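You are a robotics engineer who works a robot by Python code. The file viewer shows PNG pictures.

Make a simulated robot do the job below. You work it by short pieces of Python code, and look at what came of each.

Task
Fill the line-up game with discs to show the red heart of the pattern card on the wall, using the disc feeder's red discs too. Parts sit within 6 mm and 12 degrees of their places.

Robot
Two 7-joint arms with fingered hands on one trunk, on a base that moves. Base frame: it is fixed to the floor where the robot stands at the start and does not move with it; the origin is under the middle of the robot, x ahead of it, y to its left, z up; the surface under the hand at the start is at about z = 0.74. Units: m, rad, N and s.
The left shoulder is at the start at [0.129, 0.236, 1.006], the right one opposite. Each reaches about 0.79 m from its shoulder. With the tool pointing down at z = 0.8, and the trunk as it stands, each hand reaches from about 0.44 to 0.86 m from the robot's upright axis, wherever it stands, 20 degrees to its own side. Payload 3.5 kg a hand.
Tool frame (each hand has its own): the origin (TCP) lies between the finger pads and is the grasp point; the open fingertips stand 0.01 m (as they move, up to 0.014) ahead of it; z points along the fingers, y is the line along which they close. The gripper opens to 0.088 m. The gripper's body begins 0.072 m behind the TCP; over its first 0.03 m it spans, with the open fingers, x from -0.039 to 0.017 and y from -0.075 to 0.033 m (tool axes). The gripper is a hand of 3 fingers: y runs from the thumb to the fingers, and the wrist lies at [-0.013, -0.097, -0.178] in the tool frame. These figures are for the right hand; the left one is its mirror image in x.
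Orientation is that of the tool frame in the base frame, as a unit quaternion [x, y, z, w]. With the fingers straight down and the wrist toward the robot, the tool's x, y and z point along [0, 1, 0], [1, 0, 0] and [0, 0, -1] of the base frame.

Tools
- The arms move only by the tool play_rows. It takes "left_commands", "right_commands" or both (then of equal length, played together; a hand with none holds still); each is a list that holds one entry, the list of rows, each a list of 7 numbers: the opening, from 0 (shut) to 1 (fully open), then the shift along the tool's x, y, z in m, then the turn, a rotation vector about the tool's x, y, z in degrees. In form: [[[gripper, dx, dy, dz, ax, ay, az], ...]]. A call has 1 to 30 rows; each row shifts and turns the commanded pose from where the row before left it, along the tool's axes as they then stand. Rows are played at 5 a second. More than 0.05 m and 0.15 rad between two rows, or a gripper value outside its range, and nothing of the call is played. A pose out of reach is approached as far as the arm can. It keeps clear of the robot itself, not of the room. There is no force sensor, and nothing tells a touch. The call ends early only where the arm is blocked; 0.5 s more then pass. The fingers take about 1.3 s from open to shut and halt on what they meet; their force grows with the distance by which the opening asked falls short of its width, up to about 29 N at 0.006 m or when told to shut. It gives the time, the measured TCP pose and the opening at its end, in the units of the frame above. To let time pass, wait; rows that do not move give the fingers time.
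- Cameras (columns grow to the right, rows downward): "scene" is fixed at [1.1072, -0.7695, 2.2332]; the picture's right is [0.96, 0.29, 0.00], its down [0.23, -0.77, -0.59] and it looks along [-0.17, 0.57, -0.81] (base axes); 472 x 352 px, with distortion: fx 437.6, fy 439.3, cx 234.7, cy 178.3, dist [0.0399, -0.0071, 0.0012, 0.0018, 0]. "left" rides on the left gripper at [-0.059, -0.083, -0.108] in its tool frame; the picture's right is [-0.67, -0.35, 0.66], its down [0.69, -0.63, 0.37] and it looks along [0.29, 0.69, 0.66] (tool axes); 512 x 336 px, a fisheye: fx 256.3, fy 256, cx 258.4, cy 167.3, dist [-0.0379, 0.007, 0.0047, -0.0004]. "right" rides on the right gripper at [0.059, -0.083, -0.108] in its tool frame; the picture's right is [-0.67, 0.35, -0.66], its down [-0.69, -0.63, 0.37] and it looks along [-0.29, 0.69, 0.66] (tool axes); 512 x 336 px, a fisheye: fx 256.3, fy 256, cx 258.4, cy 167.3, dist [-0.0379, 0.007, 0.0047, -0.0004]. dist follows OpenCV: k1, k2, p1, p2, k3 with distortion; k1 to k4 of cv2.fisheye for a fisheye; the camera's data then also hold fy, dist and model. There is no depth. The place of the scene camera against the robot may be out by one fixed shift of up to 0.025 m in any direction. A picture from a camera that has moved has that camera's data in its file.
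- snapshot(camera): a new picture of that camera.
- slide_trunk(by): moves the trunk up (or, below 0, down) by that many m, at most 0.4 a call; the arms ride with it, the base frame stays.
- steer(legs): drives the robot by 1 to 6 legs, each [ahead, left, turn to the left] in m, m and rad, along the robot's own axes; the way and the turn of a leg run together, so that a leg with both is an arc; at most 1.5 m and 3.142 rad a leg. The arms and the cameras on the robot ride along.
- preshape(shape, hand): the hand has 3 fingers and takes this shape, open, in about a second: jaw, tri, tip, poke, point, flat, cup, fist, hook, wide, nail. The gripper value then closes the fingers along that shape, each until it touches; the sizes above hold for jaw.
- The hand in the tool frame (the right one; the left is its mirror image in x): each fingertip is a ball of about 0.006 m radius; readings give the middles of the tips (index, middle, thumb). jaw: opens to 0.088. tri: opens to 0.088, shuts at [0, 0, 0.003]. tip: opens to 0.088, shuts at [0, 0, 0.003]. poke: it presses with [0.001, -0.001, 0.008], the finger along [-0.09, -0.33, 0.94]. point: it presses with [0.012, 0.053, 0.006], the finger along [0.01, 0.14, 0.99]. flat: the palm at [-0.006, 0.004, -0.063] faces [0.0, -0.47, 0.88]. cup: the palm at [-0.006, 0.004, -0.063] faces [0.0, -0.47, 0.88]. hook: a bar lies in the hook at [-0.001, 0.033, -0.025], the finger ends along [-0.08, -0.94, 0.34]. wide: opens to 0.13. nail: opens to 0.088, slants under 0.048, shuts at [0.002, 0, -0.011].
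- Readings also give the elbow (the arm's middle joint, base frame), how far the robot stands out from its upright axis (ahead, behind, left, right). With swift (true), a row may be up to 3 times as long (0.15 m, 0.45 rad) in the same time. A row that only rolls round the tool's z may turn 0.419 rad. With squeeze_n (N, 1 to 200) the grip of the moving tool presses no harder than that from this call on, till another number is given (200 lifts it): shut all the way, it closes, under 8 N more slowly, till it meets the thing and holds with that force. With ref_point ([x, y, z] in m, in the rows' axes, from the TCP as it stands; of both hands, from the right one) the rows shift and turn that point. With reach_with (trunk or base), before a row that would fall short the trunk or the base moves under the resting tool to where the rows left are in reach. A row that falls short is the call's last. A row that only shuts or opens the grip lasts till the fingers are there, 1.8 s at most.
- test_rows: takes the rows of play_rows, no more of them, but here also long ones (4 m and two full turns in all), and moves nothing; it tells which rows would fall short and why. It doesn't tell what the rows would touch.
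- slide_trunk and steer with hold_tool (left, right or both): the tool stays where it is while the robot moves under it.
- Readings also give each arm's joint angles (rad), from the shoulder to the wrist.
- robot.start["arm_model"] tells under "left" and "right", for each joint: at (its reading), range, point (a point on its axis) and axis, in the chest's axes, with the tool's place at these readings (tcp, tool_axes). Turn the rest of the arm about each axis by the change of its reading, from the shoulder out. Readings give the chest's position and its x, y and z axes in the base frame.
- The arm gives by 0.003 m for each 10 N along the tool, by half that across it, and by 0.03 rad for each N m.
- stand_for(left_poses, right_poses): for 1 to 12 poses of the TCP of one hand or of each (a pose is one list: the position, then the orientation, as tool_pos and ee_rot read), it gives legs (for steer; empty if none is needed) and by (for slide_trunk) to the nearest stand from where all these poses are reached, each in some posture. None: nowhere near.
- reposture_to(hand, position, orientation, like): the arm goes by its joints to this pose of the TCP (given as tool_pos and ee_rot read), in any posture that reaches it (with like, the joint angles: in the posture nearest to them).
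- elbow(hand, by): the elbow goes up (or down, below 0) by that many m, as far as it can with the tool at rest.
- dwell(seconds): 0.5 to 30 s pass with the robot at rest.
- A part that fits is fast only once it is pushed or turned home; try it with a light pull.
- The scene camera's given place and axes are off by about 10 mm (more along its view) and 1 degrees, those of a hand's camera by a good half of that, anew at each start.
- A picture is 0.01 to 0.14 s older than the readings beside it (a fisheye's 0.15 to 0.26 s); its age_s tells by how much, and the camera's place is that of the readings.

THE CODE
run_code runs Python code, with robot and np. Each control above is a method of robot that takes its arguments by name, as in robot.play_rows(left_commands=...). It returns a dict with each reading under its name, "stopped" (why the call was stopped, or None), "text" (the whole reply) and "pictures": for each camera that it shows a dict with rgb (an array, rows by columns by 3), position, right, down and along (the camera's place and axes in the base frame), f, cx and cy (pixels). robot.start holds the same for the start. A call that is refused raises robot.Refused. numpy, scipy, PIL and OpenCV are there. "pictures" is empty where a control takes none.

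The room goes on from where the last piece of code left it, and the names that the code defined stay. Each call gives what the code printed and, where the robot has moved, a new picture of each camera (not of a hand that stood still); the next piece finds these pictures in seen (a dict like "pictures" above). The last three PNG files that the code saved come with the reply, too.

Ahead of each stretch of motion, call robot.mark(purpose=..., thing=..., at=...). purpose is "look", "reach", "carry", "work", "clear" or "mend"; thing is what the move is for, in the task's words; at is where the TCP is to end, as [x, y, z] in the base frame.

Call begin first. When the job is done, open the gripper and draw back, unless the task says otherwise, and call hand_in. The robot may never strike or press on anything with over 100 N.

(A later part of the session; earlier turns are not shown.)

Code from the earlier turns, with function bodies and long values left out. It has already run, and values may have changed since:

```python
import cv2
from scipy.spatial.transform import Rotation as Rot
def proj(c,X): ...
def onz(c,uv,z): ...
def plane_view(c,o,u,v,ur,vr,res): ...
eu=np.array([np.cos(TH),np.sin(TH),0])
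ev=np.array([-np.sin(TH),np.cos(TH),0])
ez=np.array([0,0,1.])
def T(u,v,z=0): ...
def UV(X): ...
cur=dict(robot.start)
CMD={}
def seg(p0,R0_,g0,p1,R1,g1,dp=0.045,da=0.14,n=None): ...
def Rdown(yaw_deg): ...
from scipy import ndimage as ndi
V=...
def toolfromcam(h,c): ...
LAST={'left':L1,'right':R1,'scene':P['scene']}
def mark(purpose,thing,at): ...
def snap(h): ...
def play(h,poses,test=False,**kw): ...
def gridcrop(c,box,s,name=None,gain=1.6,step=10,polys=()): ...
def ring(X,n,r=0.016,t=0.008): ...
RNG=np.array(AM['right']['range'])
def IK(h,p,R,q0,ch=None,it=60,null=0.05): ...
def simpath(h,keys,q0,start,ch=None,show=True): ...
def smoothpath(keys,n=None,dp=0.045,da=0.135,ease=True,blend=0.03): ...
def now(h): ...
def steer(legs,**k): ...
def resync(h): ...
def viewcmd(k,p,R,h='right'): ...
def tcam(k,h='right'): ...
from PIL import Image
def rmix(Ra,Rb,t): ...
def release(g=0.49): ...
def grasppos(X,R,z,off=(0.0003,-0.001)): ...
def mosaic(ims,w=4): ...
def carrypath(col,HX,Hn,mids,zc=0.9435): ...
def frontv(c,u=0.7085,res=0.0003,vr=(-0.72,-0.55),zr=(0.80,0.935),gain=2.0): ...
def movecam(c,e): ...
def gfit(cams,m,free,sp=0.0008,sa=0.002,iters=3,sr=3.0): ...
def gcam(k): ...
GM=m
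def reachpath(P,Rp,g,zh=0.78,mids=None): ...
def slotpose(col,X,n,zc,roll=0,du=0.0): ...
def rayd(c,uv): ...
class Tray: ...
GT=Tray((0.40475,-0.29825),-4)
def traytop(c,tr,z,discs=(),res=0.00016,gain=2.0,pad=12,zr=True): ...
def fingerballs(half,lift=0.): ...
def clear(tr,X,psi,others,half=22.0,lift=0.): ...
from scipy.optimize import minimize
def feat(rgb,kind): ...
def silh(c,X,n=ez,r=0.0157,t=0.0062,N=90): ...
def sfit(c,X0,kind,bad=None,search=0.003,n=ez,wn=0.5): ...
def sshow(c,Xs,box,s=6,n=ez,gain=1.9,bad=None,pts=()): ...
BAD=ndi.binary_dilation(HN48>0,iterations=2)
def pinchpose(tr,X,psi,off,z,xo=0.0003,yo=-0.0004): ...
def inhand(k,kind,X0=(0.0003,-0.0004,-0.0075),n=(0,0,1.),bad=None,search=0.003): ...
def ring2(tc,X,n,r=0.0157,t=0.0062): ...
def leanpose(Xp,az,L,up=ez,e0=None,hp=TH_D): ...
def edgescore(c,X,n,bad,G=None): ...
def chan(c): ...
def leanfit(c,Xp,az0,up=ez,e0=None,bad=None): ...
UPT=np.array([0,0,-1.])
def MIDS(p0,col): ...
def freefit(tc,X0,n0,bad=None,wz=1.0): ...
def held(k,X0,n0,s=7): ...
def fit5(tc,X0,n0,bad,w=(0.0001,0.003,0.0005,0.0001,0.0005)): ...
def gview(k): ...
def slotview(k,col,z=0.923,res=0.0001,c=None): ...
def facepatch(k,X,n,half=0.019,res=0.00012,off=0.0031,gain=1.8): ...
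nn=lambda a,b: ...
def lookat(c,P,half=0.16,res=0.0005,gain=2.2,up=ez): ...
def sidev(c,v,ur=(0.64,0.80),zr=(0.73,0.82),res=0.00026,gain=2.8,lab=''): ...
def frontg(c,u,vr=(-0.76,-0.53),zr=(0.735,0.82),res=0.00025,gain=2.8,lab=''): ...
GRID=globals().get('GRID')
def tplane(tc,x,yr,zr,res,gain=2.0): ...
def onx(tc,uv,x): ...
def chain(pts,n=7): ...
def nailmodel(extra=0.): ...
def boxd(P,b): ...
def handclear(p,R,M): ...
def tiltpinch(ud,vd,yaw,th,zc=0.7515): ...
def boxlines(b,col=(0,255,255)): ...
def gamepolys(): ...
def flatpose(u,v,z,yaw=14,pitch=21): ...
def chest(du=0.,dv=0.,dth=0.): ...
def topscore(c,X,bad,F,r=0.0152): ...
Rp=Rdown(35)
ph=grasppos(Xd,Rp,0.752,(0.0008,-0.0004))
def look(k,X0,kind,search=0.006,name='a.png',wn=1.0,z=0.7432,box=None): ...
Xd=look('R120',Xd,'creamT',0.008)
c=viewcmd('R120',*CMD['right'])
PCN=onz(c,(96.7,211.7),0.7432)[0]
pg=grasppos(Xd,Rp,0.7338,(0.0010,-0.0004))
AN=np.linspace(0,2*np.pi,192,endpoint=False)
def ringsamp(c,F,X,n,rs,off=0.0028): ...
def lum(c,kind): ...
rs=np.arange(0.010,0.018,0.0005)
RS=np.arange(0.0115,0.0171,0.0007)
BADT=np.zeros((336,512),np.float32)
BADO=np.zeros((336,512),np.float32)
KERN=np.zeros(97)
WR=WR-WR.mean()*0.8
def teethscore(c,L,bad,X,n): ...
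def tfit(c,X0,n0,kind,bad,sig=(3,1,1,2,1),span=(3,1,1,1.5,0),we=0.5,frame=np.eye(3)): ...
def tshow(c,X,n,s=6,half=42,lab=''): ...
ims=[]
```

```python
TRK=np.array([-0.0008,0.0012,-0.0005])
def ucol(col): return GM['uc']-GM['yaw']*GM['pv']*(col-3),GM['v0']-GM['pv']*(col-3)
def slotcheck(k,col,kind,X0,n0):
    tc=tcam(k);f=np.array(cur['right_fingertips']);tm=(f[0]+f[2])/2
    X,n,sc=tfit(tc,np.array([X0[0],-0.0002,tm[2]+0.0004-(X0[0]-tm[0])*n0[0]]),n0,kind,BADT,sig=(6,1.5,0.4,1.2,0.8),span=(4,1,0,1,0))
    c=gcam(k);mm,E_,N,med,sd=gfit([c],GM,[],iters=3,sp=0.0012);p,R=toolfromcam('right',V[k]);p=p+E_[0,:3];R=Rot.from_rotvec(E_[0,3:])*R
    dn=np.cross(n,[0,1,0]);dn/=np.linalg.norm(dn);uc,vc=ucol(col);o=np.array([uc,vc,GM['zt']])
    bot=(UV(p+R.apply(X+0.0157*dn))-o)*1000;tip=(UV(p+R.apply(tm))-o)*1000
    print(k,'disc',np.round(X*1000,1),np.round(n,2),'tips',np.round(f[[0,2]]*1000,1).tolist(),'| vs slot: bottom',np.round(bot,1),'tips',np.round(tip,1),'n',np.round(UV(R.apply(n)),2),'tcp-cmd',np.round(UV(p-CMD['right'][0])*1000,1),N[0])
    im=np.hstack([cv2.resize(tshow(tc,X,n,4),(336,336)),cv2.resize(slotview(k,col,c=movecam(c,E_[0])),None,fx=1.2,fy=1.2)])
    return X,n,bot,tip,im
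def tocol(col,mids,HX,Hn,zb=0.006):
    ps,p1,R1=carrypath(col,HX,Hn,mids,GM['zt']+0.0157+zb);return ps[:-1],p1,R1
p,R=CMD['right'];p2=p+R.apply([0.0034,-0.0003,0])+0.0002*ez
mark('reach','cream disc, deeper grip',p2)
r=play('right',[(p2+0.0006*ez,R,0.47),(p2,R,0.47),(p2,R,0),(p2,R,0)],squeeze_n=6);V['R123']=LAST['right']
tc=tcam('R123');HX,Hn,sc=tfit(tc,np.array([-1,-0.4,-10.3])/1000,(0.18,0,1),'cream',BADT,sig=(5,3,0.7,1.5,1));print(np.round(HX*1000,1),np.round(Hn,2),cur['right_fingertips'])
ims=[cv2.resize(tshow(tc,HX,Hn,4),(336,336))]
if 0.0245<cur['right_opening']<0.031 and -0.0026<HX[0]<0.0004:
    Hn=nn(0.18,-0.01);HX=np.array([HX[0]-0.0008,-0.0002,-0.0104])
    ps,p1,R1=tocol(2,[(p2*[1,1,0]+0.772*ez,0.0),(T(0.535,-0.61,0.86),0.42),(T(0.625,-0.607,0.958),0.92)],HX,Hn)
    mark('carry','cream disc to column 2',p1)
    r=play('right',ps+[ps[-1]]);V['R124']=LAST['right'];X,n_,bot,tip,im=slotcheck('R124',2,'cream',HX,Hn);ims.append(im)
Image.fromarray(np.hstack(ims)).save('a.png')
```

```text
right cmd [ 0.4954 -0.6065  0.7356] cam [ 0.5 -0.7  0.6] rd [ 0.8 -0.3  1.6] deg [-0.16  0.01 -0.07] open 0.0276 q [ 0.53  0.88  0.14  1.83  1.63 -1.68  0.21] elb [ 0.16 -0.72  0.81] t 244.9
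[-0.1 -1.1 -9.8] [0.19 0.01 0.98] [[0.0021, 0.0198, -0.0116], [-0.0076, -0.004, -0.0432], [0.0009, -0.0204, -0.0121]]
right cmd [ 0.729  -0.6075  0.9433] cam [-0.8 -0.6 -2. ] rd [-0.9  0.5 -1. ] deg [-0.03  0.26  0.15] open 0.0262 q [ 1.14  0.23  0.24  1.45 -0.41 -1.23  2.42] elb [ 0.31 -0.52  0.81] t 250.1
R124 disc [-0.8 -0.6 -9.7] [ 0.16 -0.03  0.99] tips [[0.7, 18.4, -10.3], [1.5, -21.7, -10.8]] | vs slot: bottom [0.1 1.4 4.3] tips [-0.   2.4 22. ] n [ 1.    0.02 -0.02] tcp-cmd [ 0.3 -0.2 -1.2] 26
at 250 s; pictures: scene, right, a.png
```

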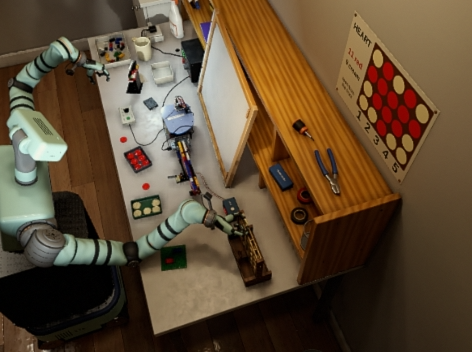

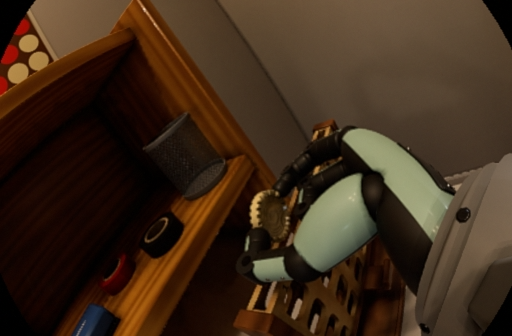

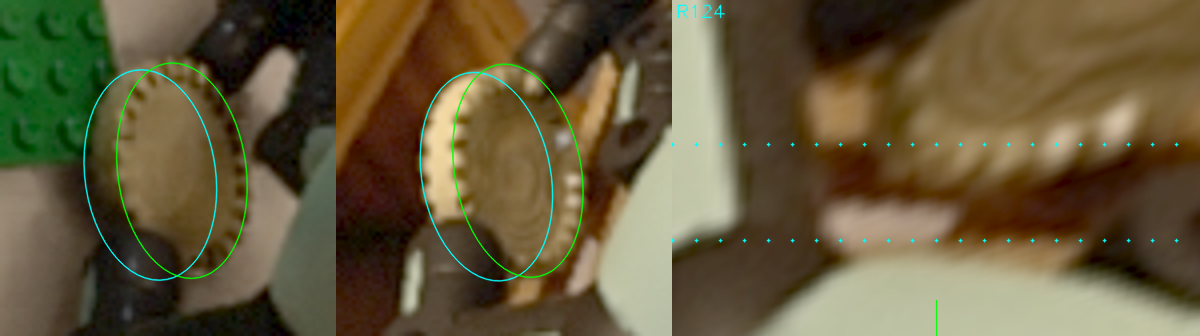

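```python
def lower(k,col,kind,du,dv,dz,X,n,rows=2):
    p,R=CMD['right'];p1=p+T(du,dv,dz)/1000;mark('carry',kind+' disc into column %d'%col,p1)
    ps=[(p+T(du,dv,dz*(i+1)/rows)/1000,R,0) for i in range(rows)]+[(p1,R,0)]
    r=play('right',ps);V[k]=LAST['right'];return slotcheck(k,col,kind,X,n)
X,n_,bot,tip,im=lower('R125',2,'cream',-0.5,-1.3,-6.8,X,n_);Image.fromarray(im).save('a.png')
```

```text
right cmd [ 0.7285 -0.6088  0.9365] cam [-0.7  1.3  1.4] rd [-1.3  2.1  0.7] deg [-0.03  0.16  0.17] open 0.0265 q [ 1.13  0.22  0.24  1.45 -0.42 -1.22  2.42] elb [ 0.3  -0.52  0.81] t 251.2
R125 disc [ 0.2  0.3 -9.1] [ 0.19 -0.02  0.98] tips [[2.2, 18.7, -9.9], [3.1, -21.0, -10.6]] | vs slot: bottom [-0.7 -0.3 -0. ] tips [-1.4  1.1 18.3] n [1.   0.01 0.01] tcp-cmd [-1.2  0.3  0.4] 26
at 251 s; pictures: scene, right, a.png
```

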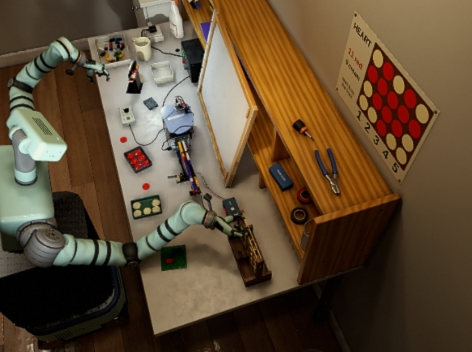

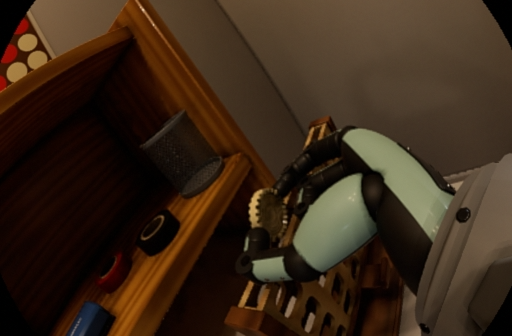

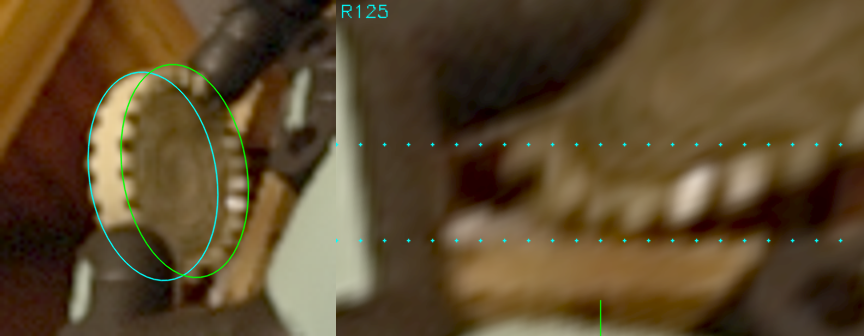

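```python
p,R=CMD['right'];pa=p+T(0.0016,0,0.0012);pb=p+T(0.0016,0,-0.0015);mark('carry','cream disc into column 2',pb)
r=play('right',[(p+T(0.0006,0,0.0012),R,0),(pa,R,0),(pb,R,0),(pb,R,0)]);V['R126']=LAST['right']
X,n_,bot,tip,im=slotcheck('R126',2,'cream',X,n_);Image.fromarray(im).save('a.png')
```

```text
right cmd [ 0.7301 -0.6088  0.935 ] cam [0.3 1.3 1.6] rd [0.8 1.7 3. ] deg [0.02 0.15 0.21] open 0.0265 q [ 1.13  0.23  0.24  1.44 -0.42 -1.21  2.43] elb [ 0.31 -0.52  0.81] t 252.3
R126 disc [  0.8  -0.8 -10.6] [ 0.11 -0.02  0.99] tips [[1.6, 18.7, -11.5], [1.9, -20.7, -11.2]] | vs slot: bottom [-0.8  0.7  0.5] tips [-0.3  0.9 17.2] n [ 1.    0.01 -0.07] tcp-cmd [-0.4  0.2  1.5] 24
at 252 s; pictures: scene, a.png
```

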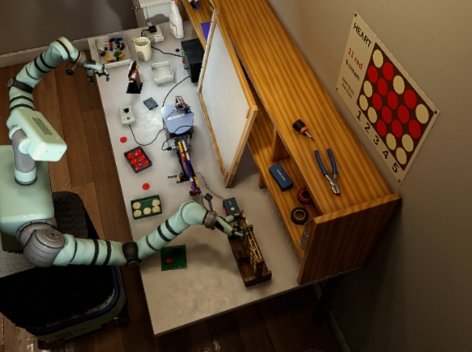

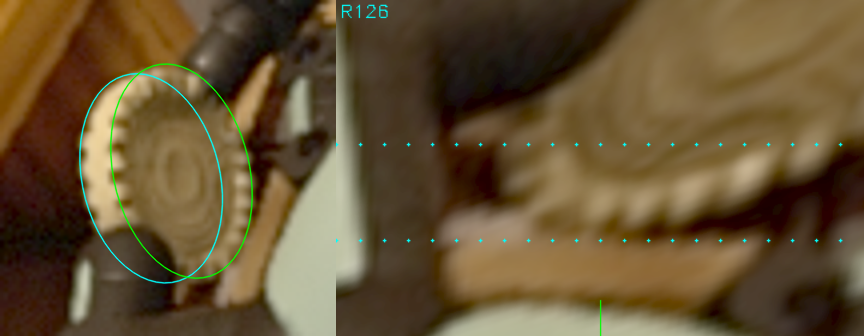

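```python
p,R=CMD['right'];mark('mend','cream disc into column 2',p)
ps=[(p+T(-0.0005,0,0.0045),R,0),(p+T(-0.0040,0,0.0076),R,0),(p+T(-0.0025,0,0.006),R,0),(p+T(-0.0025,0,0.006),R,0)]
r=play('right',ps);V['R127']=LAST['right']
X,n_,bot,tip,im=slotcheck('R127',2,'cream',X,n_)
def gapview(k,col,res=0.00005):
    c=gview(k);uc,vc=ucol(col);im=plane_view(c,T(uc,vc,GM['zt']),-ev,-eu,(-0.012,0.018),(-0.007,0.010),res);im=np.clip(255*(im/255.)**(1/1.4),0,255).astype(np.uint8).copy()
    for du in range(-8,7,2):
        y=int(round((0.007-du/1000)/res));cv2.putText(im,str(du),(2,y+4),0,0.4,(0,255,255),1)
        for x in range(30,im.shape[1],60): cv2.circle(im,(x,y),1,(0,255,255),-1)
    cv2.putText(im,k,(30,14),0,0.5,(0,255,255),1);return im
Image.fromarray(mosaic([gapview(k,cc) for k,cc in[('R87',4),('R102',2),('R103',2),('R125',2),('R126',2),('R127',2)]],3)).save('b.png');Image.fromarray(im).save('a.png')
```

```text
right cmd [ 0.7276 -0.6088  0.941 ] cam [ 1.1  1.3 -0.4] rd [ 0.4  1.3 -0.1] deg [-0.03  0.29  0.21] open 0.0264 q [ 1.13  0.22  0.25  1.45 -0.41 -1.22  2.41] elb [ 0.3  -0.51  0.81] t 253.4
R127 disc [-1.1 -0.3 -9.7] [ 0.16 -0.04  0.99] tips [[1.6, 19.1, -10.7], [1.6, -20.4, -10.2]] | vs slot: bottom [-1.8 -0.3  2. ] tips [-1.6  0.1 20.5] n [ 1.    0.03 -0.03] tcp-cmd [-0.1 -0.2 -1. ] 24
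at 253 s; pictures: scene, right, b.png, a.png
```

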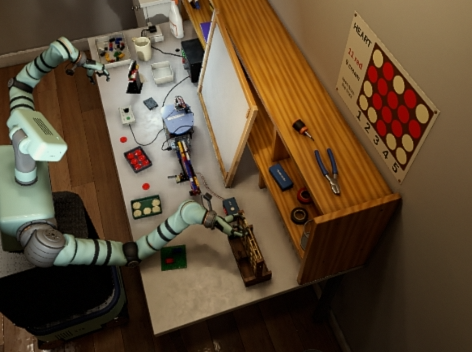

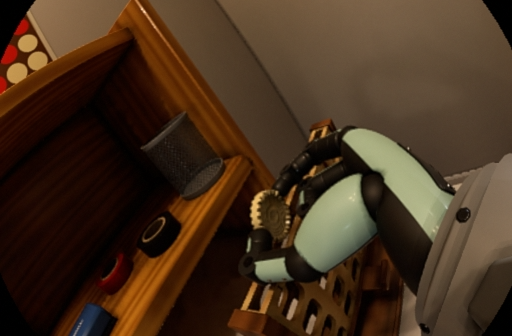

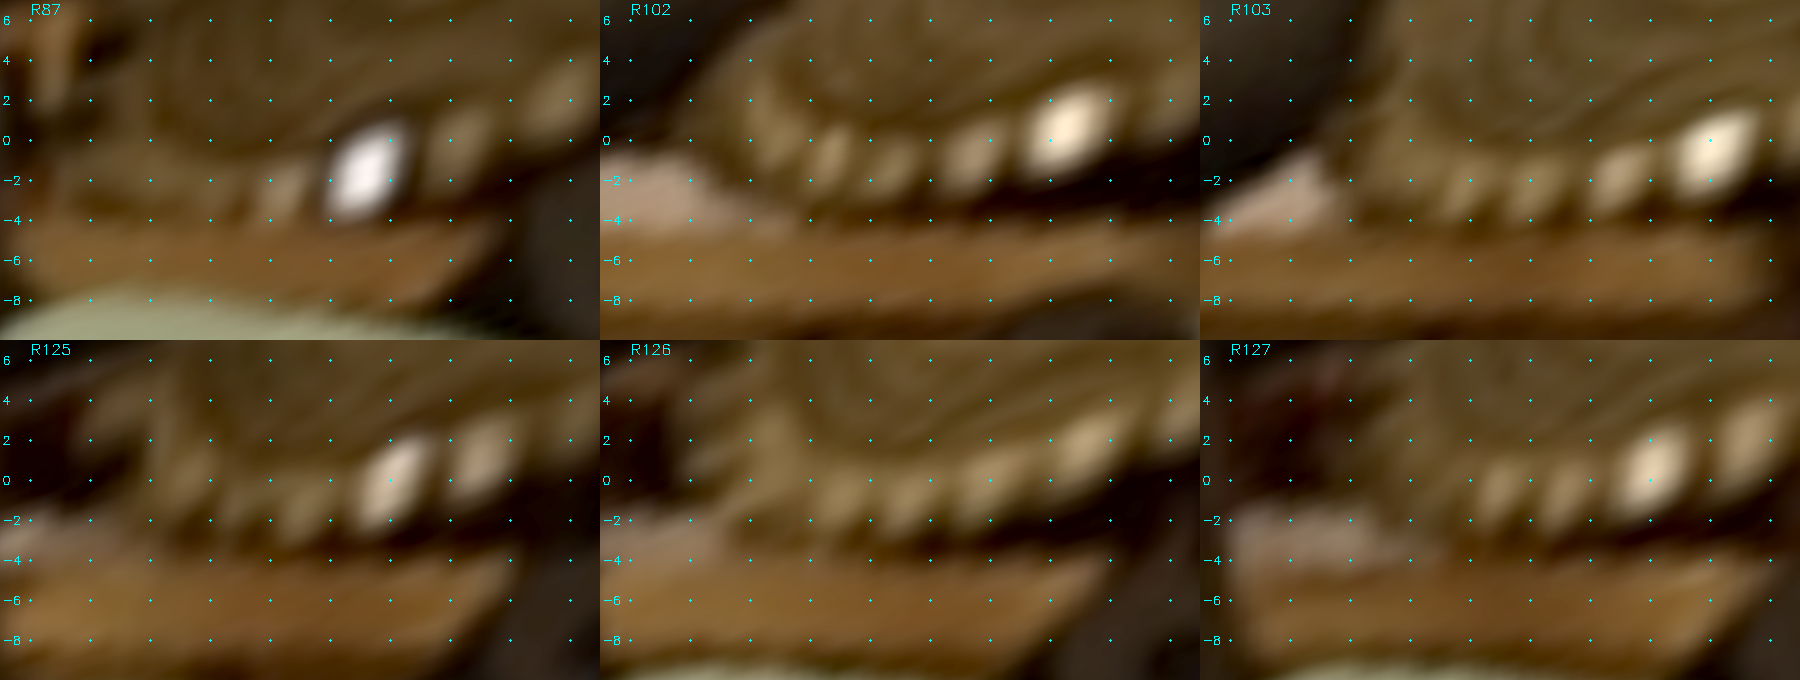

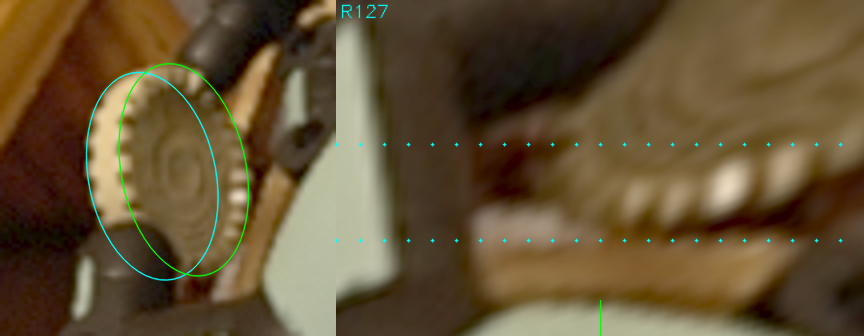

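```python
p,R=CMD['right'];pb=p+T(0.0042,0,-0.0047);mark('carry','cream disc into column 2',pb)
r=play('right',[(p+T(0.0022,0,-0.0015),R,0),(p+T(0.0036,0,-0.003),R,0),(pb,R,0),(pb,R,0)]);V['R128']=LAST['right']
X,n_,bot,tip,im=slotcheck('R128',2,'cream',X,n_);Image.fromarray(np.hstack([im[:,:336],gapview('R128',2)[:336]])).save('a.png')
```

```text
right cmd [ 0.7318 -0.6088  0.9363] cam [-1.1 -0.  -1. ] rd [ 0.4  0.7 -0.2] deg [-0.11  0.24  0.14] open 0.0264 q [ 1.13  0.22  0.24  1.43 -0.43 -1.21  2.43] elb [ 0.31 -0.52  0.81] t 254.2
R128 disc [-1.4  0.1 -9.4] [ 0.15 -0.05  0.99] tips [[1.6, 19.1, -10.7], [1.6, -20.4, -10.2]] | vs slot: bottom [ 1.5 -1.  -1.9] tips [ 1.5 -0.3 16.9] n [ 1.    0.04 -0.03] tcp-cmd [-1.2 -0.6  0.1] 25
at 254 s; pictures: scene, right, a.png
```

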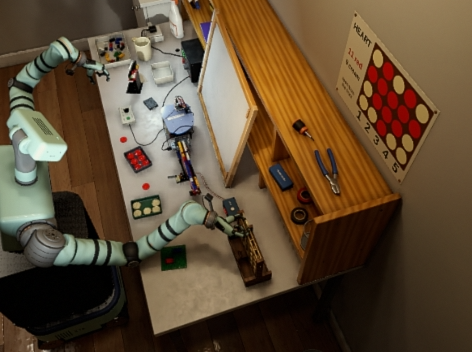

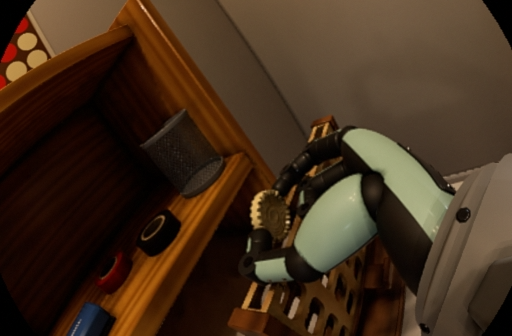

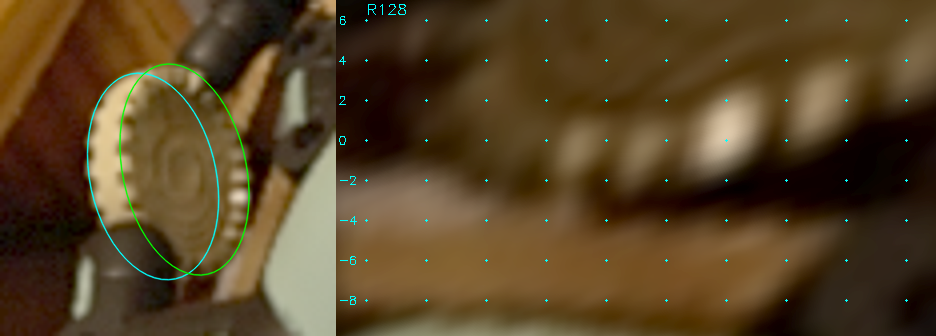

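```python
f0=np.array(cur['right_fingertips']);x0=X[0]
X,n_,bot,tip,im=lower('R129',2,'cream',-0.6,0.5,-5.0,X,n_);f1=np.array(cur['right_fingertips'])
ok=(f1-f0)[[0,2],0].mean()<0.0007 and bot[2]<-4.0;print('free',ok)
Image.fromarray(np.hstack([im[:,:336],gapview('R129',2)[:336]])).save('a.png')
if ok:
    release(0.46);GRID[2].append('c');V['R130']=snap('right')
    Image.fromarray(frontv(gview('R130'),vr=(-0.70,-0.54),zr=(0.78,0.935),res=0.0004,gain=2.2)).save('b.png')
```

```text
right cmd [ 0.7312 -0.6083  0.9313] cam [-0.8  0.2 -0.7] rd [-0.8  0.7  0.3] deg [-0.07  0.32  0.17] open 0.0264 q [ 1.12  0.22  0.24  1.43 -0.44 -1.2   2.43] elb [ 0.3  -0.52  0.81] t 254.9
R129 disc [-0.8 -0.1 -9.4] [ 0.2  -0.02  0.98] tips [[1.6, 19.1, -10.7], [1.6, -20.4, -10.2]] | vs slot: bottom [ 2.9 -0.8 -6.5] tips [ 2.1 -0.2 11.7] n [1.   0.01 0.01] tcp-cmd [ 0.  -1.1 -0. ] 28
free True
at 256 s; pictures: scene, right, a.png, b.png
```

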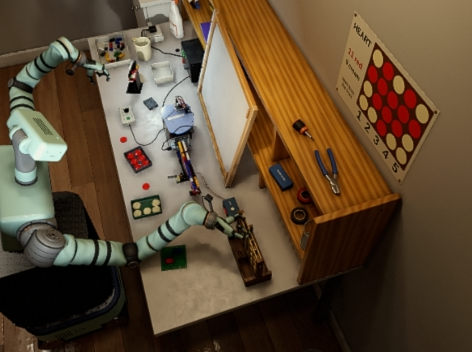

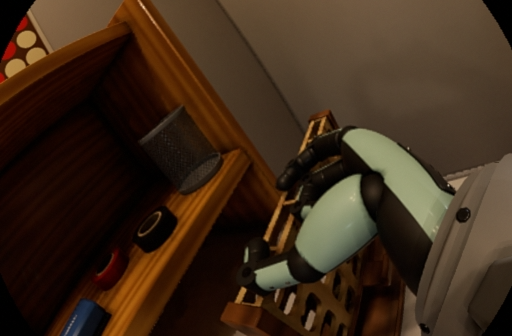

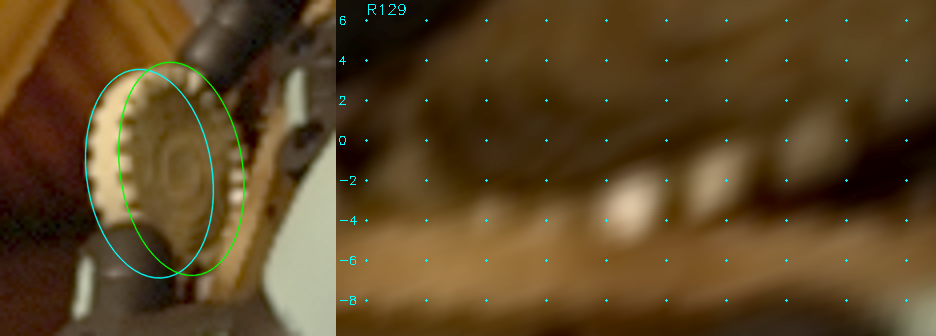

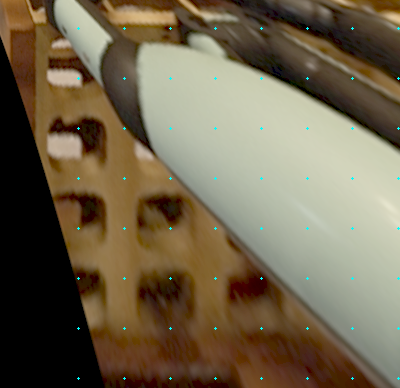

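```python
def hmodel(h):
    th=chain([(0.5,-h,-11.2,5.8),(1.5,-h-18.5,-21,7.5),(2,-27-0.55*h,-47,9)],8)
    ix=chain([(1,h,-10.4,5.8),(3,h+12,-20,6.5),(5,24+0.75*h,-35,7),(7.5,28,-66,9)],7)
    md=chain([(-8,6,-27,6.5),(-8,25,-24,7),(-8,28,-66,9)],6)
    return np.vstack([th,ix,md])
def tclear(tr,p,R,h,others,skip=0):
    S=hmodel(h);P=p+R.apply(S[:,:3]/1000);A,B=tr.ax();d=P-tr.P(0,0);a,b,z=d@A*1000,d@B*1000,(P[:,2]-tr.zf)*1000
    dw=np.maximum(np.minimum(tr.L*500-np.abs(a),tr.W*500-np.abs(b)),0);w=(np.hypot(dw,np.maximum(z-(tr.zr-tr.zf)*1000,0))-S[:,3]).min()
    return [round(float(w),1)]+[round(float((np.hypot(np.maximum(np.hypot(a-o[0],b-o[1])-15.8,0),np.maximum(z-6.3,0))-S[:,3]).min()),1) for o in others]
def tpose(tr,ab,psi,zc,tilt=0,ref=(0.0008,-0.0004,-0.0108)):
    """zc: height of ref (middle between the tips) over the tray floor, mm; tilt>0 lifts the thumb"""
    R=Rdown(tr.yaw+psi)*Rot.from_euler('x',np.radians(tilt));return tr.P(ab[0],ab[1],tr.zf+zc/1000)-R.apply(ref),R
GT.zf=0.7452;GT.zr=0.7625
def bestpinch(tr,others,psis,ar=range(-12,13,2),br=range(-12,13,2),near=None,need=2.5):
    out=[]
    for psi in psis:
        for a in ar:
            for b in br:
                if min([np.hypot(a-o[0],b-o[1]) for o in others]+[99])<32.5: continue
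                m=min(tclear(tr,*tpose(tr,(a,b),psi,5.8),25,others));out.append((min(m,need)-(0.03*np.hypot(a-near[0],b-near[1]) if near is not None else 0),m,a,b,psi))
    return sorted(out)[::-1]
LAY=dict(c1=(38,10),c2=(35,-22),c4=(0,-20.5),c5=(-36,18),c6=(-37.5,-22))
oth=[v for k,v in LAY.items() if k!='c1'];print(bestpinch(GT,oth,(15,20,25,30),near=LAY['c1'],need=3)[:5])
for ab in((29,7),(27,6),(0,4)): print(ab,tclear(GT,*tpose(GT,ab,22,12.1),9,oth))
print(np.round(UV(tpose(GT,(0,0),0,0,10)[1].apply([0,-1,0])),2))
ph,Rh=tpose(GT,(27,6),22,40)
ps=reachpath(ph,Rh,0.1,zh=ph[2],mids=[(T(0.56,-0.55,0.90),0.45),(T(0.46,-0.39,0.84),0.85)])
simpath('right',[(str(i),p,R) for i,(p,R,_) in enumerate(ps)][3::4]+[('pinch',*tpose(GT,(8,8),22,5)),('redA',T(0.4406,-0.221,0.736),Rdown(20))],cur['right_joint angles'],CMD['right']);print(len(ps),play('right',ps,test=True)[:30])
```

```text
[(np.float64(0.6578598691429081), 1.5, 10, 12, 20), (np.float64(0.52), 1.3, 12, 10, 20), (np.float64(0.5176957113756822), 1.3, 12, 12, 20), (np.float64(-0.08000000000000007), 0.7, 12, 10, 25), (np.float64(-0.1823042886243179), 0.6, 12, 12, 25)]
(29, 7) [1.0, 8.8, 7.3, 25.4, 26.2]
(27, 6) [1.2, 9.0, 6.4, 24.3, 24.3]
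(0, 4) [17.2, 15.9, 3.3, 10.0, 8.9]
[-0.98  0.07  0.17]
3        [ 0.92  0.29  0.26  1.87  0.08 -1.35  1.85] worst 0.0000 elbow [ 0.26 -0.55  0.77] reach 0.396
7        [ 0.72  0.38  0.24  2.2   0.58 -1.63  1.52] worst 0.0000 elbow [ 0.21 -0.6   0.75] reach 0.319
11       [ 0.72  0.42  0.06  2.35  0.93 -2.02  1.45] worst 0.0000 elbow [ 0.21 -0.6   0.75] reach 0.281
15       [ 0.88  0.39 -0.27  2.34  1.28 -2.48  1.64] worst 0.0000 elbow [ 0.25 -0.57  0.77] reach 0.284
19       [ 0.95  0.34 -0.57  2.18  1.22 -2.41  1.62] worst 0.0000 elbow [ 0.27 -0.55  0.77] reach 0.324
pinch    [ 0.87  0.37 -0.66  2.2   1.07 -2.28  1.58] worst 0.0000 elbow [ 0.25 -0.56  0.76] reach 0.318
redA     [ 1.04  0.25 -0.76  1.95  0.98 -2.14  1.55] worst 0.0000 elbow [ 0.28 -0.51  0.78] reach 0.378
20 every row is in reach
right fi
at 256 s; pictures: scene
```

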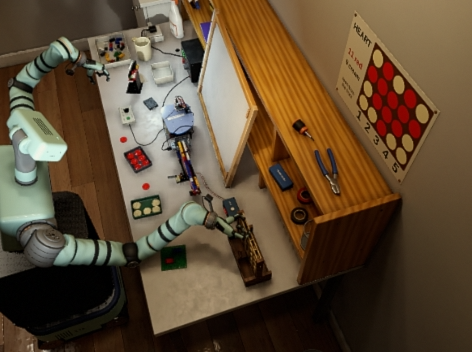

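```python
p0,R0,g0=now('right');pr=T(0.585,-0.60,0.925);Rr=rmix(R0,Rh,0.3)
mark('clear','draw back from the game',pr)
ps=smoothpath([now('right'),(p0+T(-0.006,0,0.012),R0,g0),(p0+T(-0.05,0,0.014),rmix(R0,Rh,0.08),g0),(pr,Rr,0.3)],blend=0.02)
r=play('right',ps)
mark('reach','cream discs in the tray',pr+T(-0.027,0.123,0))
r=steer([[-0.027,0.123,0]]);resync('left')
p0,R0,g0=now('right')
ps=smoothpath([now('right'),(T(0.465,-0.37,0.845),rmix(R0,Rh,0.7),0.1),(ph+0.012*ez,Rh,0.1),(ph,Rh,0.1)],blend=0.03);ps+=[ps[-1]]
mark('reach','far-left cream disc in the tray',ph)
r=play('right',ps);V['R131']=LAST['right'];print(cur['right_fingertips'])
def trayfit(k,tr,lay,kind,search=0.004,bad=None,show=True):
    c=viewcmd(k,*CMD['right']);out={}
    for nm,ab in lay.items():
        X=sfit(c,tr.P(ab[0],ab[1],tr.zf+0.0031),kind,BADC if bad is None else bad,search=search,wn=0.4);out[nm]=tuple(float(round(x,1)) for x in tr.ab(X))
    print(out)
    return out,np.hstack([traytop(c,tr,tr.zf+0.0063,list(out.values()),res=0.00022),traytop(c,tr,tr.zr,res=0.00022)])
BADC=np.zeros((336,512),np.uint8);cv2.fillPoly(BADC,[np.array([(243,270),(245,228),(256,212),(266,205),(270,185),(300,145),(345,122),(420,160),(512,150),(512,336),(400,336),(330,275),(300,285),(255,285)],np.int32)],1)
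L2,im=trayfit('R131',GT,LAY,'cream');Image.fromarray(im).save('a.png')
```

```text
right cmd [ 0.585 -0.6    0.925] cam [-0.8  1.7 -0.9] rd [-0.7  1.3 -0.5] deg [-0.17  0.15  0.02] open 0.0263 q [ 0.73  0.41  0.28  2.15  0.44 -1.54  1.72] elb [ 0.21 -0.6   0.75] t 258.5
left cmd [0.3386 0.3304 0.999 ] cam [-2.1  2.4 -0.1] rd [-0.1  4.2 -0.6] deg [-0.18 -0.03  0.18] open 0.0431 q [-0.15  1.51  1.16  1.95  2.23 -1.94  0.93] elb [0.02 0.4  1.  ] t 260.2
   reading [-0.1  4.2 -0.6]
right cmd [ 0.5558 -0.4776  0.925 ] cam [ 0.2  3.6 -0.4] rd [1.7 4.5 1.3] deg [-0.31  0.13  0.17] open 0.0276 q [ 0.73  0.41  0.28  2.15  0.44 -1.55  1.72] elb [ 0.18 -0.48  0.75] t 260.2
   reading [1.7 4.5 1.3]
base [-0.0862 -0.1431  0.    ] 0.2098621956764525 None
right cmd [ 0.4327 -0.2948  0.7744] cam [ 0.4  1.9 -1.7] rd [1.1 3.1 0.7] deg [-0.11  0.    0.12] open 0.0093 q [ 0.81  0.67 -0.31  2.24  1.33 -2.12  1.31] elb [ 0.21 -0.53  0.79] t 263.5
[[0.0033, 0.011, -0.0113], [-0.0063, -0.0025, -0.0392], [0.0019, -0.0106, -0.0108]]
{'c1': (41.6, 7.1), 'c2': (38.8, -22.9), 'c4': (1.8, -23.1), 'c5': (-34.8, 14.5), 'c6': (-37.3, -23.5)}
at 263 s; pictures: scene, right, left, a.png
```

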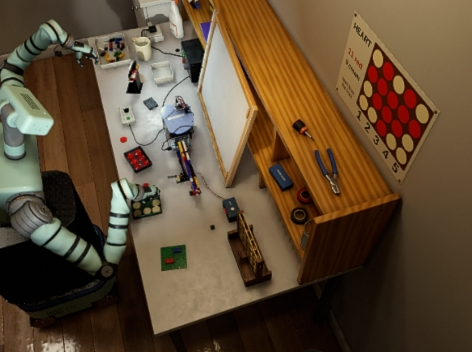

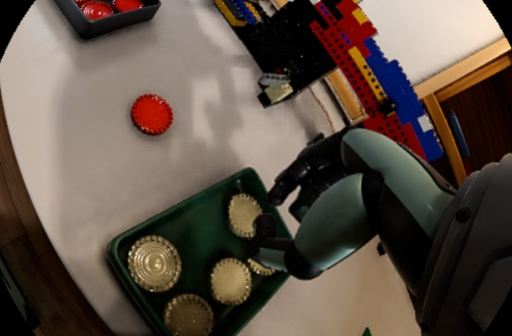

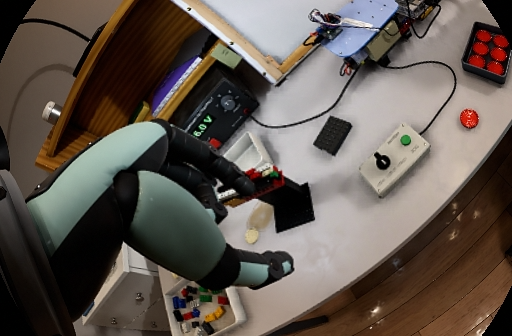

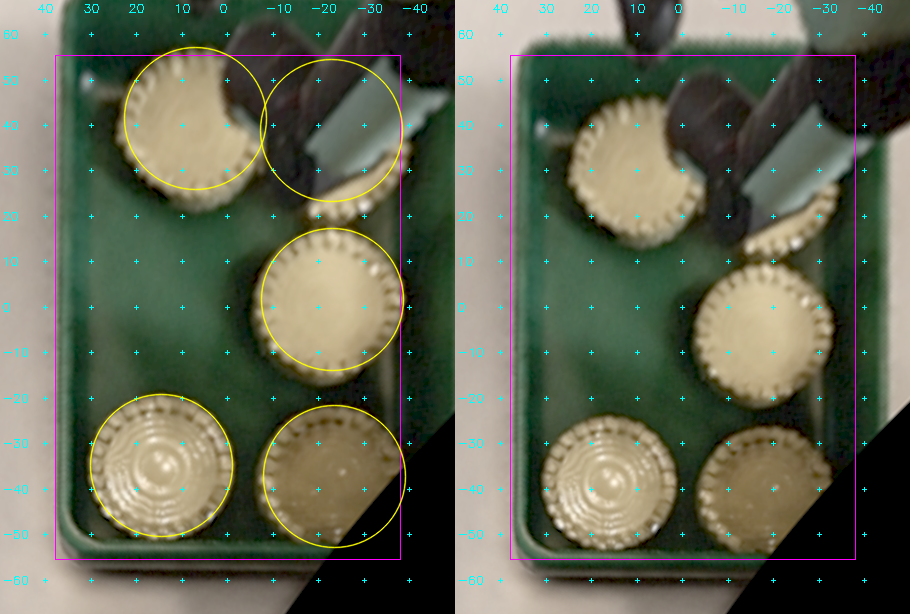

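```python
CMD['right']=(CMD['right'][0]+T(0,0.0024,0),CMD['right'][1]);TRK=np.array([-0.0008,0.0008,-0.0003])
def flat2(c,X0,kind,bad,search=3,we=0.25):
    L=lum(c,kind);bad=bad.astype(np.float32)
    im=cv2.GaussianBlur(c['rgb'].astype(np.float32),(0,0),0.6)+6;s=im.sum(2);G=[0.12*np.log(s),1.8*(im[...,0]-im[...,1])/s,3*(im[...,1]-im[...,2])/s]
    pose=lambda p:X0+(p[0]*eu+p[1]*ev)/1000
    f=lambda p:-teethscore(c,L,bad,pose(p),ez)-we*edgescore(c,pose(p),ez,bad,G)
    g=np.arange(-search,search+.01,1.);x0=np.array(min((f((a,b)),a,b) for a in g for b in g)[1:])
    return pose(minimize(f,x0,method='Nelder-Mead',options=dict(initial_simplex=x0+np.vstack([np.zeros(2),np.eye(2)*0.5]),xatol=0.04,fatol=1e-5)).x)
def trayfit(k,tr,lay,kind,search=4,bad=None,fixed=()):
    c=viewcmd(k,*CMD['right']);out={}
    for nm,ab in lay.items():
        if nm in fixed: out[nm]=ab;continue
        X=flat2(c,tr.P(ab[0],ab[1],tr.zf+0.0031),kind,BADC if bad is None else bad,search);out[nm]=tuple(float(round(x,1)) for x in tr.ab(X))
    print(out)
    return out,np.hstack([traytop(c,tr,tr.zf+0.0061,list(out.values()),res=0.00022),traytop(c,tr,tr.zr,res=0.00022)])
LAY['c2']=(36.5,-21);LAY,im=trayfit('R131',GT,LAY,'cream',fixed=('c2',));Image.fromarray(im).save('a.png')
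RA=flat2(viewcmd('R131',*CMD['right']),T(0.430,-0.199,0.7432),'red',np.zeros((336,512)),5);print(np.round(UV(RA),4))
oth=[v for k,v in LAY.items() if k!='c1']
for ab,psi in(((10,11),20),((8,10),25),((12,10),20),((10,10),15)): print(ab,psi,tclear(GT,*tpose(GT,ab,psi,5.8),24,oth),tclear(GT,*tpose(GT,ab,psi,5.8),20,oth))
```

```text
{'c1': (40.0, 11.2), 'c2': (36.5, -21), 'c4': (-0.0, -19.5), 'c5': (-36.5, 17.4), 'c6': (-39.4, -20.3)}
[ 0.4248 -0.1966  0.7432]
(10, 11) 20 [4.1, 13.5, 3.6, 2.2, 3.1] [6.0, 13.5, 3.3, 3.1, 4.7]
(8, 10) 25 [2.9, 14.4, 1.8, 4.3, 1.3] [4.4, 14.4, 1.5, 4.9, 2.9]
(12, 10) 20 [2.2, 12.5, 1.8, 3.7, 3.2] [5.3, 12.5, 1.7, 4.6, 5.0]
(10, 10) 15 [2.9, 11.3, 4.8, 0.7, 3.9] [6.0, 11.3, 4.1, 1.8, 5.5]
at 263 s; pictures: a.png
```

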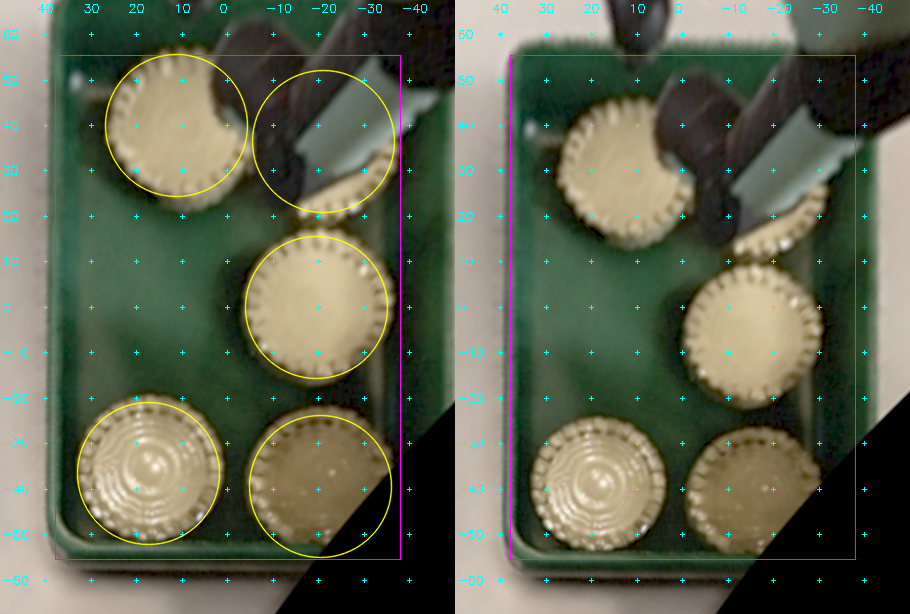

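```python
_flat2=flat2
def flat2(c,X0,kind,bad,search=3,we=0.25): return _flat2(c,X0-0.001*ez,kind,bad,search,we)+0.001*ez
def dragpath(tr,tip0,tip1,psi,tgt,psi2,which=0,tilt=0,press=1.7,g=0.1,g2=0.42,pre=()):
    f=np.array(cur['right_fingertips']);ref=f[which] if which in(0,2) else (f[0]+f[2])/2
    z=6.3+5.7;P_=lambda ab,zc:tpose(tr,ab,psi,zc,tilt,ref)+(g,)
    tip0,tip1=np.array(tip0,float),np.array(tip1,float);top=P_(tip0,z+5)
    ps=smoothpath([now('right')]+list(pre)+[top],dp=0.018,da=0.1,blend=0.008,ease=False)+[P_(tip0,z),P_(tip0,z-press)]
    n=max(2,int(np.ceil(np.linalg.norm(tip1-tip0)/11)));ps+=[P_(tip0+(tip1-tip0)*t,z-press) for t in np.r_[0.3/n,np.arange(1,n+1)/n]]+[P_(tip1,z-press),P_(tip1,z+3)]
    ph,Rh=tpose(tr,tgt,psi2,z+3.5)
    ps+=seg(ps[-1][0],ps[-1][1],g,ph,Rh,g2,dp=0.012,da=0.1,n=max(2,int(np.ceil((ps[-1][1].inv()*Rh).magnitude()/0.1))))+[(ph,Rh,g2)]*2
    return ps
def pathclear(tr,ps,oth):
    return [tclear(tr,p,R,6+47*g if g>0 else 20,oth)[0] for p,R,g in ps]
ps=dragpath(GT,(35.5,10.5),(3.0,11.3),22,(10,11),20);print(pathclear(GT,ps,oth))
mark('work','draw a cream disc to the middle of the tray',ps[-7][0])
r=play('right',ps);V['R132']=LAST['right'];print(cur['right_fingertips'])
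LAY['c1']=(10,11);LAY,im=trayfit('R132',GT,LAY,'cream',bad=BADO,fixed=('c2','c4','c6'));Image.fromarray(im).save('a.png')
```

```text
[14.5, 5.7, 0.9, -0.7, 1.3, 7.8, 15.4, 14.6, 14.6, 15.6, 12.0, 6.3, 6.3, 6.3]
right cmd [ 0.4161 -0.2886  0.7499] cam [ 0.2 -0.4 -1.1] rd [ 1.2 -0.4 -0.4] deg [-0.11  0.2   0.26] open 0.0363 q [ 0.73  0.64 -0.34  2.28  1.23 -2.1   1.32] elb [ 0.18 -0.53  0.77] t 266.4
[[0.0014, 0.0246, -0.0106], [-0.0063, -0.0025, -0.0392], [0.0013, -0.0254, -0.0102]]
{'c1': (11.0, 11.3), 'c2': (36.5, -21), 'c4': (-0.0, -19.5), 'c5': (-38.3, 18.3), 'c6': (-39.4, -20.3)}
at 266 s; pictures: scene, right, a.png
```

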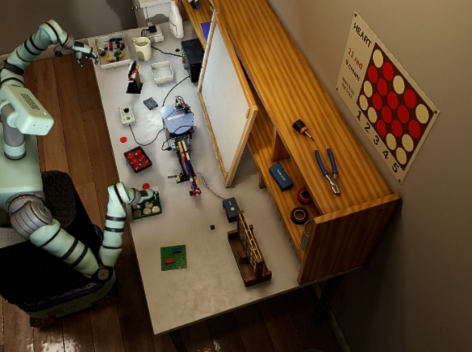

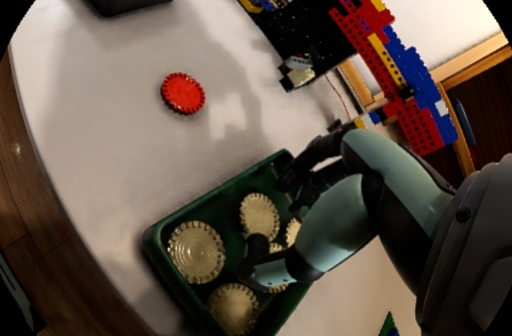

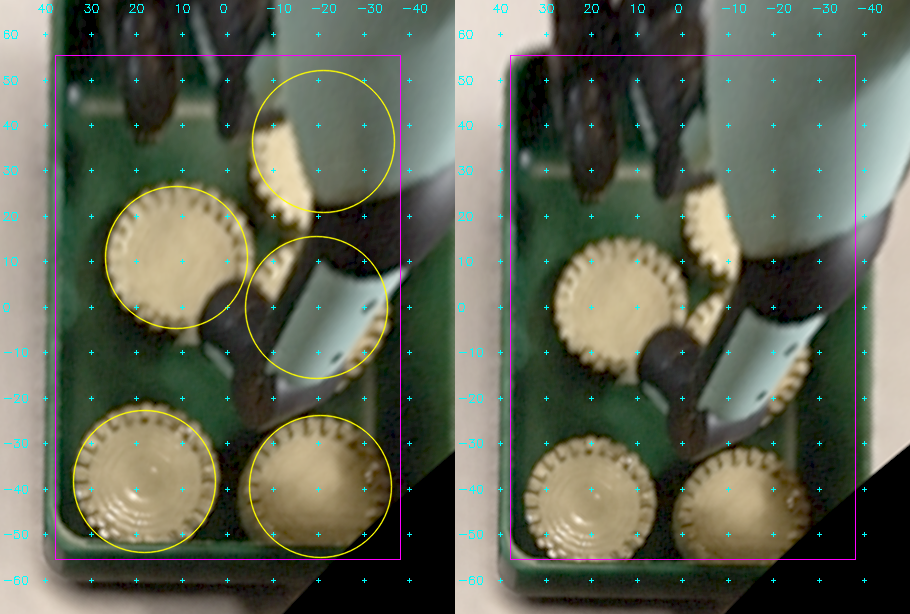

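```python
NOB=np.zeros((336,512))
def topedestal(k0,k1,pg,Rg,PED,kind,pkind,zrim=0.7625,Rl=None,g=0.42,dist=0.024,xh=0.0015):
    """pinch at pg, lean on the lying disc at PED, open and sink the tips"""
    Rl=Rl or Rg;mark('reach',kind+' disc',pg)
    r=play('right',[(pg+0.005*ez,Rg,g),(pg+0.001*ez,Rg,g),(pg,Rg,g),(pg,Rg,0),(pg,Rg,0)],squeeze_n=9);V[k0]=LAST['right'];print(cur['right_fingertips'])
    if not 0.0245<cur['right_opening']<0.031: print('NOT HELD');return None
    pl=grasppos(PED-Rl.apply([dist,0,0]),Rl,0.7408,(xh,-0.0004));zt=zrim-0.0005
    at=lambda t,z:((pg+(pl-pg)*t)*[1,1,0]+z*ez,rmix(Rg,Rl,t),0)
    L=np.linalg.norm((pl-pg)[:2]);n=max(2,int(np.ceil(L/0.036)));ts=np.linspace(0.09,0.97,n+1)[1:]
    ps=[at(0,pg[2]+0.009),at(0.008/L,zt-0.001)]+[at(t,zt+0.001 if t<0.6 else zt-0.004 if t<0.9 else 0.7475) for t in ts]+[at(1,0.7425),at(1,0.7408)]
    p2=pl+Rl.apply([0.002,0,0]);p2[2]=0.7366
    ps+=[(pl,Rl,0.46),(p2+0.001*ez,Rl,0.46),(p2,Rl,0.46),(p2,Rl,0.46)]
    mark('carry',kind+' disc, onto the lying disc for a deeper grip',pl)
    r=play('right',ps,squeeze_n=6);V[k1]=LAST['right'];print(cur['right_fingertips'])
    return leanlook(k1,PED,kind,pkind)
def leanlook(k,PED,kind,pkind):
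    p,R=CMD['right'];tc=tcam(k);Xr=R.inv().apply(PED-p);Xr[2]=p[2]-0.7432
    B_=BADO.copy();B_[180:245,252:300]=1
    Xr=sfit(tc,Xr,'red' if pkind=='red' else 'creamT',B_>0,search=0.004,wn=1)
    X,n=leanfit(tc,Xr,np.pi,UPT,bad=BADO);X2,n2,sc=tfit(tc,X,-n,kind,BADO,sig=(4,4,0.5,1,1),span=(2,2,0,0,0))
    print('stand',np.round(Xr*1000,1),'lean',np.round(X*1000,1),np.round(-n,2),'teeth',np.round(X2*1000,1),np.round(n2,2),round(sc,2))
    im=gridcrop(tc,(195,150,310,265),6,None,1.9,step=0,polys=list(ring(X,n,r=0.0157,t=0.0062))+list(ring(Xr,UPT,r=0.0157,t=0.0062))[:1])
    Image.fromarray(im).save('a.png');return X,-n,p+R.apply(Xr)
RA=flat2(viewcmd('R132',*CMD['right']),RA,'red',NOB,4);print(np.round(UV(RA),4))
pg,Rg=tpose(GT,(11.3,11.0),20,4.0,ref=(0.0012,-0.0004,-0.0106));print(pg[2])
out=topedestal('R133','R134',pg,Rg,RA,'cream','red')
```

```text
[ 0.4255 -0.1954  0.7432]
0.7385999999999999
right cmd [ 0.4175 -0.2891  0.7386] cam [-0.5 -0.9 -1.1] rd [0.6 0.2 0.5] deg [-0.26  0.15  0.22] open 0.0281 q [ 0.71  0.64 -0.35  2.26  1.18 -2.06  1.28] elb [ 0.18 -0.53  0.77] t 268.4
[[0.0021, 0.0182, -0.0111], [-0.0076, -0.0033, -0.0428], [0.0004, -0.021, -0.0112]]
right cmd [ 0.4324 -0.2179  0.7366] cam [-0.6 -1.2  0.4] rd [ 0.9 -0.3  1.7] deg [-0.23  0.12  0.23] open 0.0406 q [ 0.86  0.48 -0.52  2.14  1.08 -2.12  1.4 ] elb [ 0.22 -0.47  0.77] t 271.4
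[[0.0001, 0.0261, -0.0099], [-0.0069, -0.0036, -0.0389], [0.0001, -0.027, -0.0107]]
az 181.2 L 24.5
stand [25.2 -0.6 -6.6] lean [ -0.6  -0.  -10.4] [ 0.25 -0.01  0.97] teeth [  0.1  -0.5 -10. ] [ 0.25 -0.05  0.97] 0.39
at 271 s; pictures: scene, right, a.png
```

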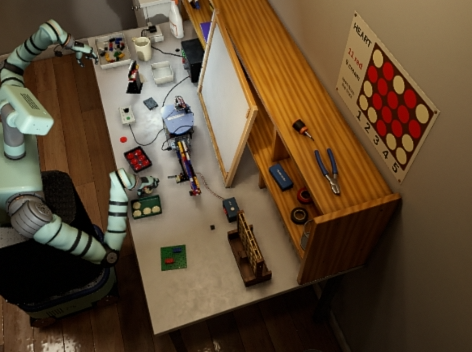

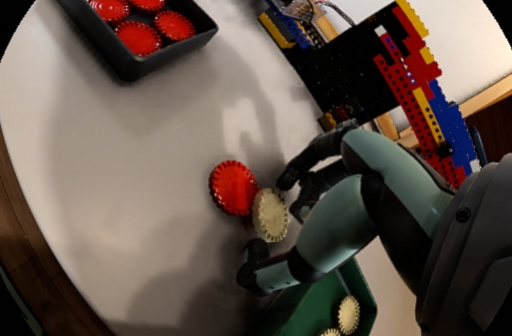

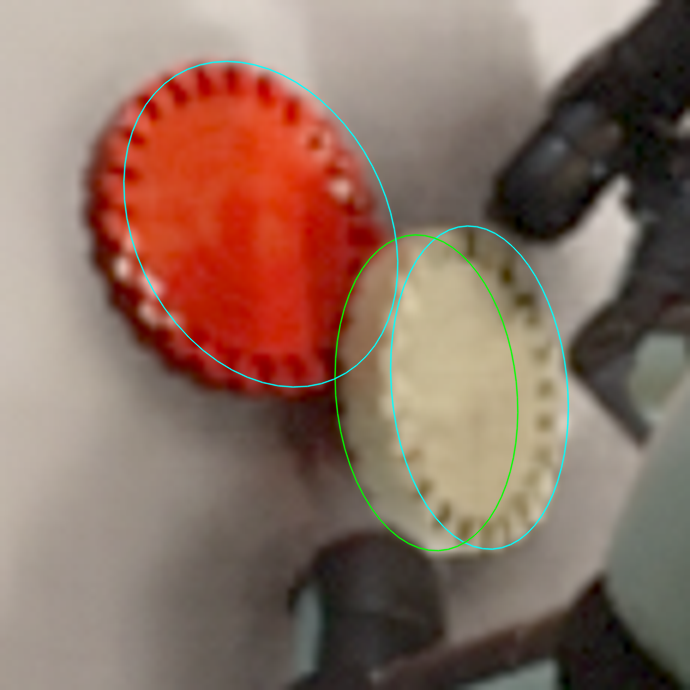

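```python
def elbowcheck(ps,h='right'):
    q=np.array(cur[h+'_joint angles']);out=[]
    for p,R,_ in ps:
        q,e,a,pts=IK(h,p,R,q,None,it=10,null=0.0);el,wr=UV(pts[3]),UV(pts[5]);sg=np.linspace(el,wr,12)
        d=np.hypot(np.maximum(0.33-sg[:,0],0),np.maximum(sg[:,2]-0.74,0));out.append((d.min(),el,e,np.minimum(q-RNG[:,0],RNG[:,1]-q).min()))
    i=int(np.argmin([o[0] for o in out]));print('arm axis to table %.3f at row %d'%(out[i][0],i),np.round(out[i][1],2),'end elbow',np.round(out[-1][1],2),'miss %.4f'%max(o[2] for o in out),'joint room %.2f'%min(o[3] for o in out));return out[i][0]
def hoverpose(col,HX,Hn,h0=4.0,e=0.8):
    p1,R1=slotpose(col,HX,Hn,GM['zt']+0.0157+h0/1000,du=(GM['uc']-0.7192)+(e-0.9*h0)/1000);return p1,R1
def carry2(col,HX,Hn,mids,h0=4.0):
    p1,R1=hoverpose(col,HX,Hn,h0);p0,R0,_=now('right');dg=T(-0.9,0,1.)
    keys=[(p0,R0,0)]+[(m,rmix(R0,R1,t),0) for m,t in mids]+[(p1+0.028*dg,R1,0),(p1+0.009*dg,R1,0)]
    return smoothpath(keys,blend=0.04,da=0.13)+[(p1+0.003*dg,R1,0),(p1,R1,0),(p1,R1,0)],p1,R1
HX=np.array([-0.0008,-0.0002,-0.0098]);Hn=nn(0.25,-0.03)
ps,p1,R1=carry2(1,HX,Hn,MIDS(CMD['right'][0],1));elbowcheck(ps);print(len(ps),cur['chest position'],cur['trunk travel left (down, up)'])
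```

```text
arm axis to table 0.090 at row 17 [ 0.27 -0.44  0.81] end elbow [ 0.3  -0.43  0.84] miss 0.0000 joint room 0.19
23 [0.0717, -0.1219, 1.0052] [-0.098, 0.357]
at 271 s; pictures: none, as the robot has not moved
```

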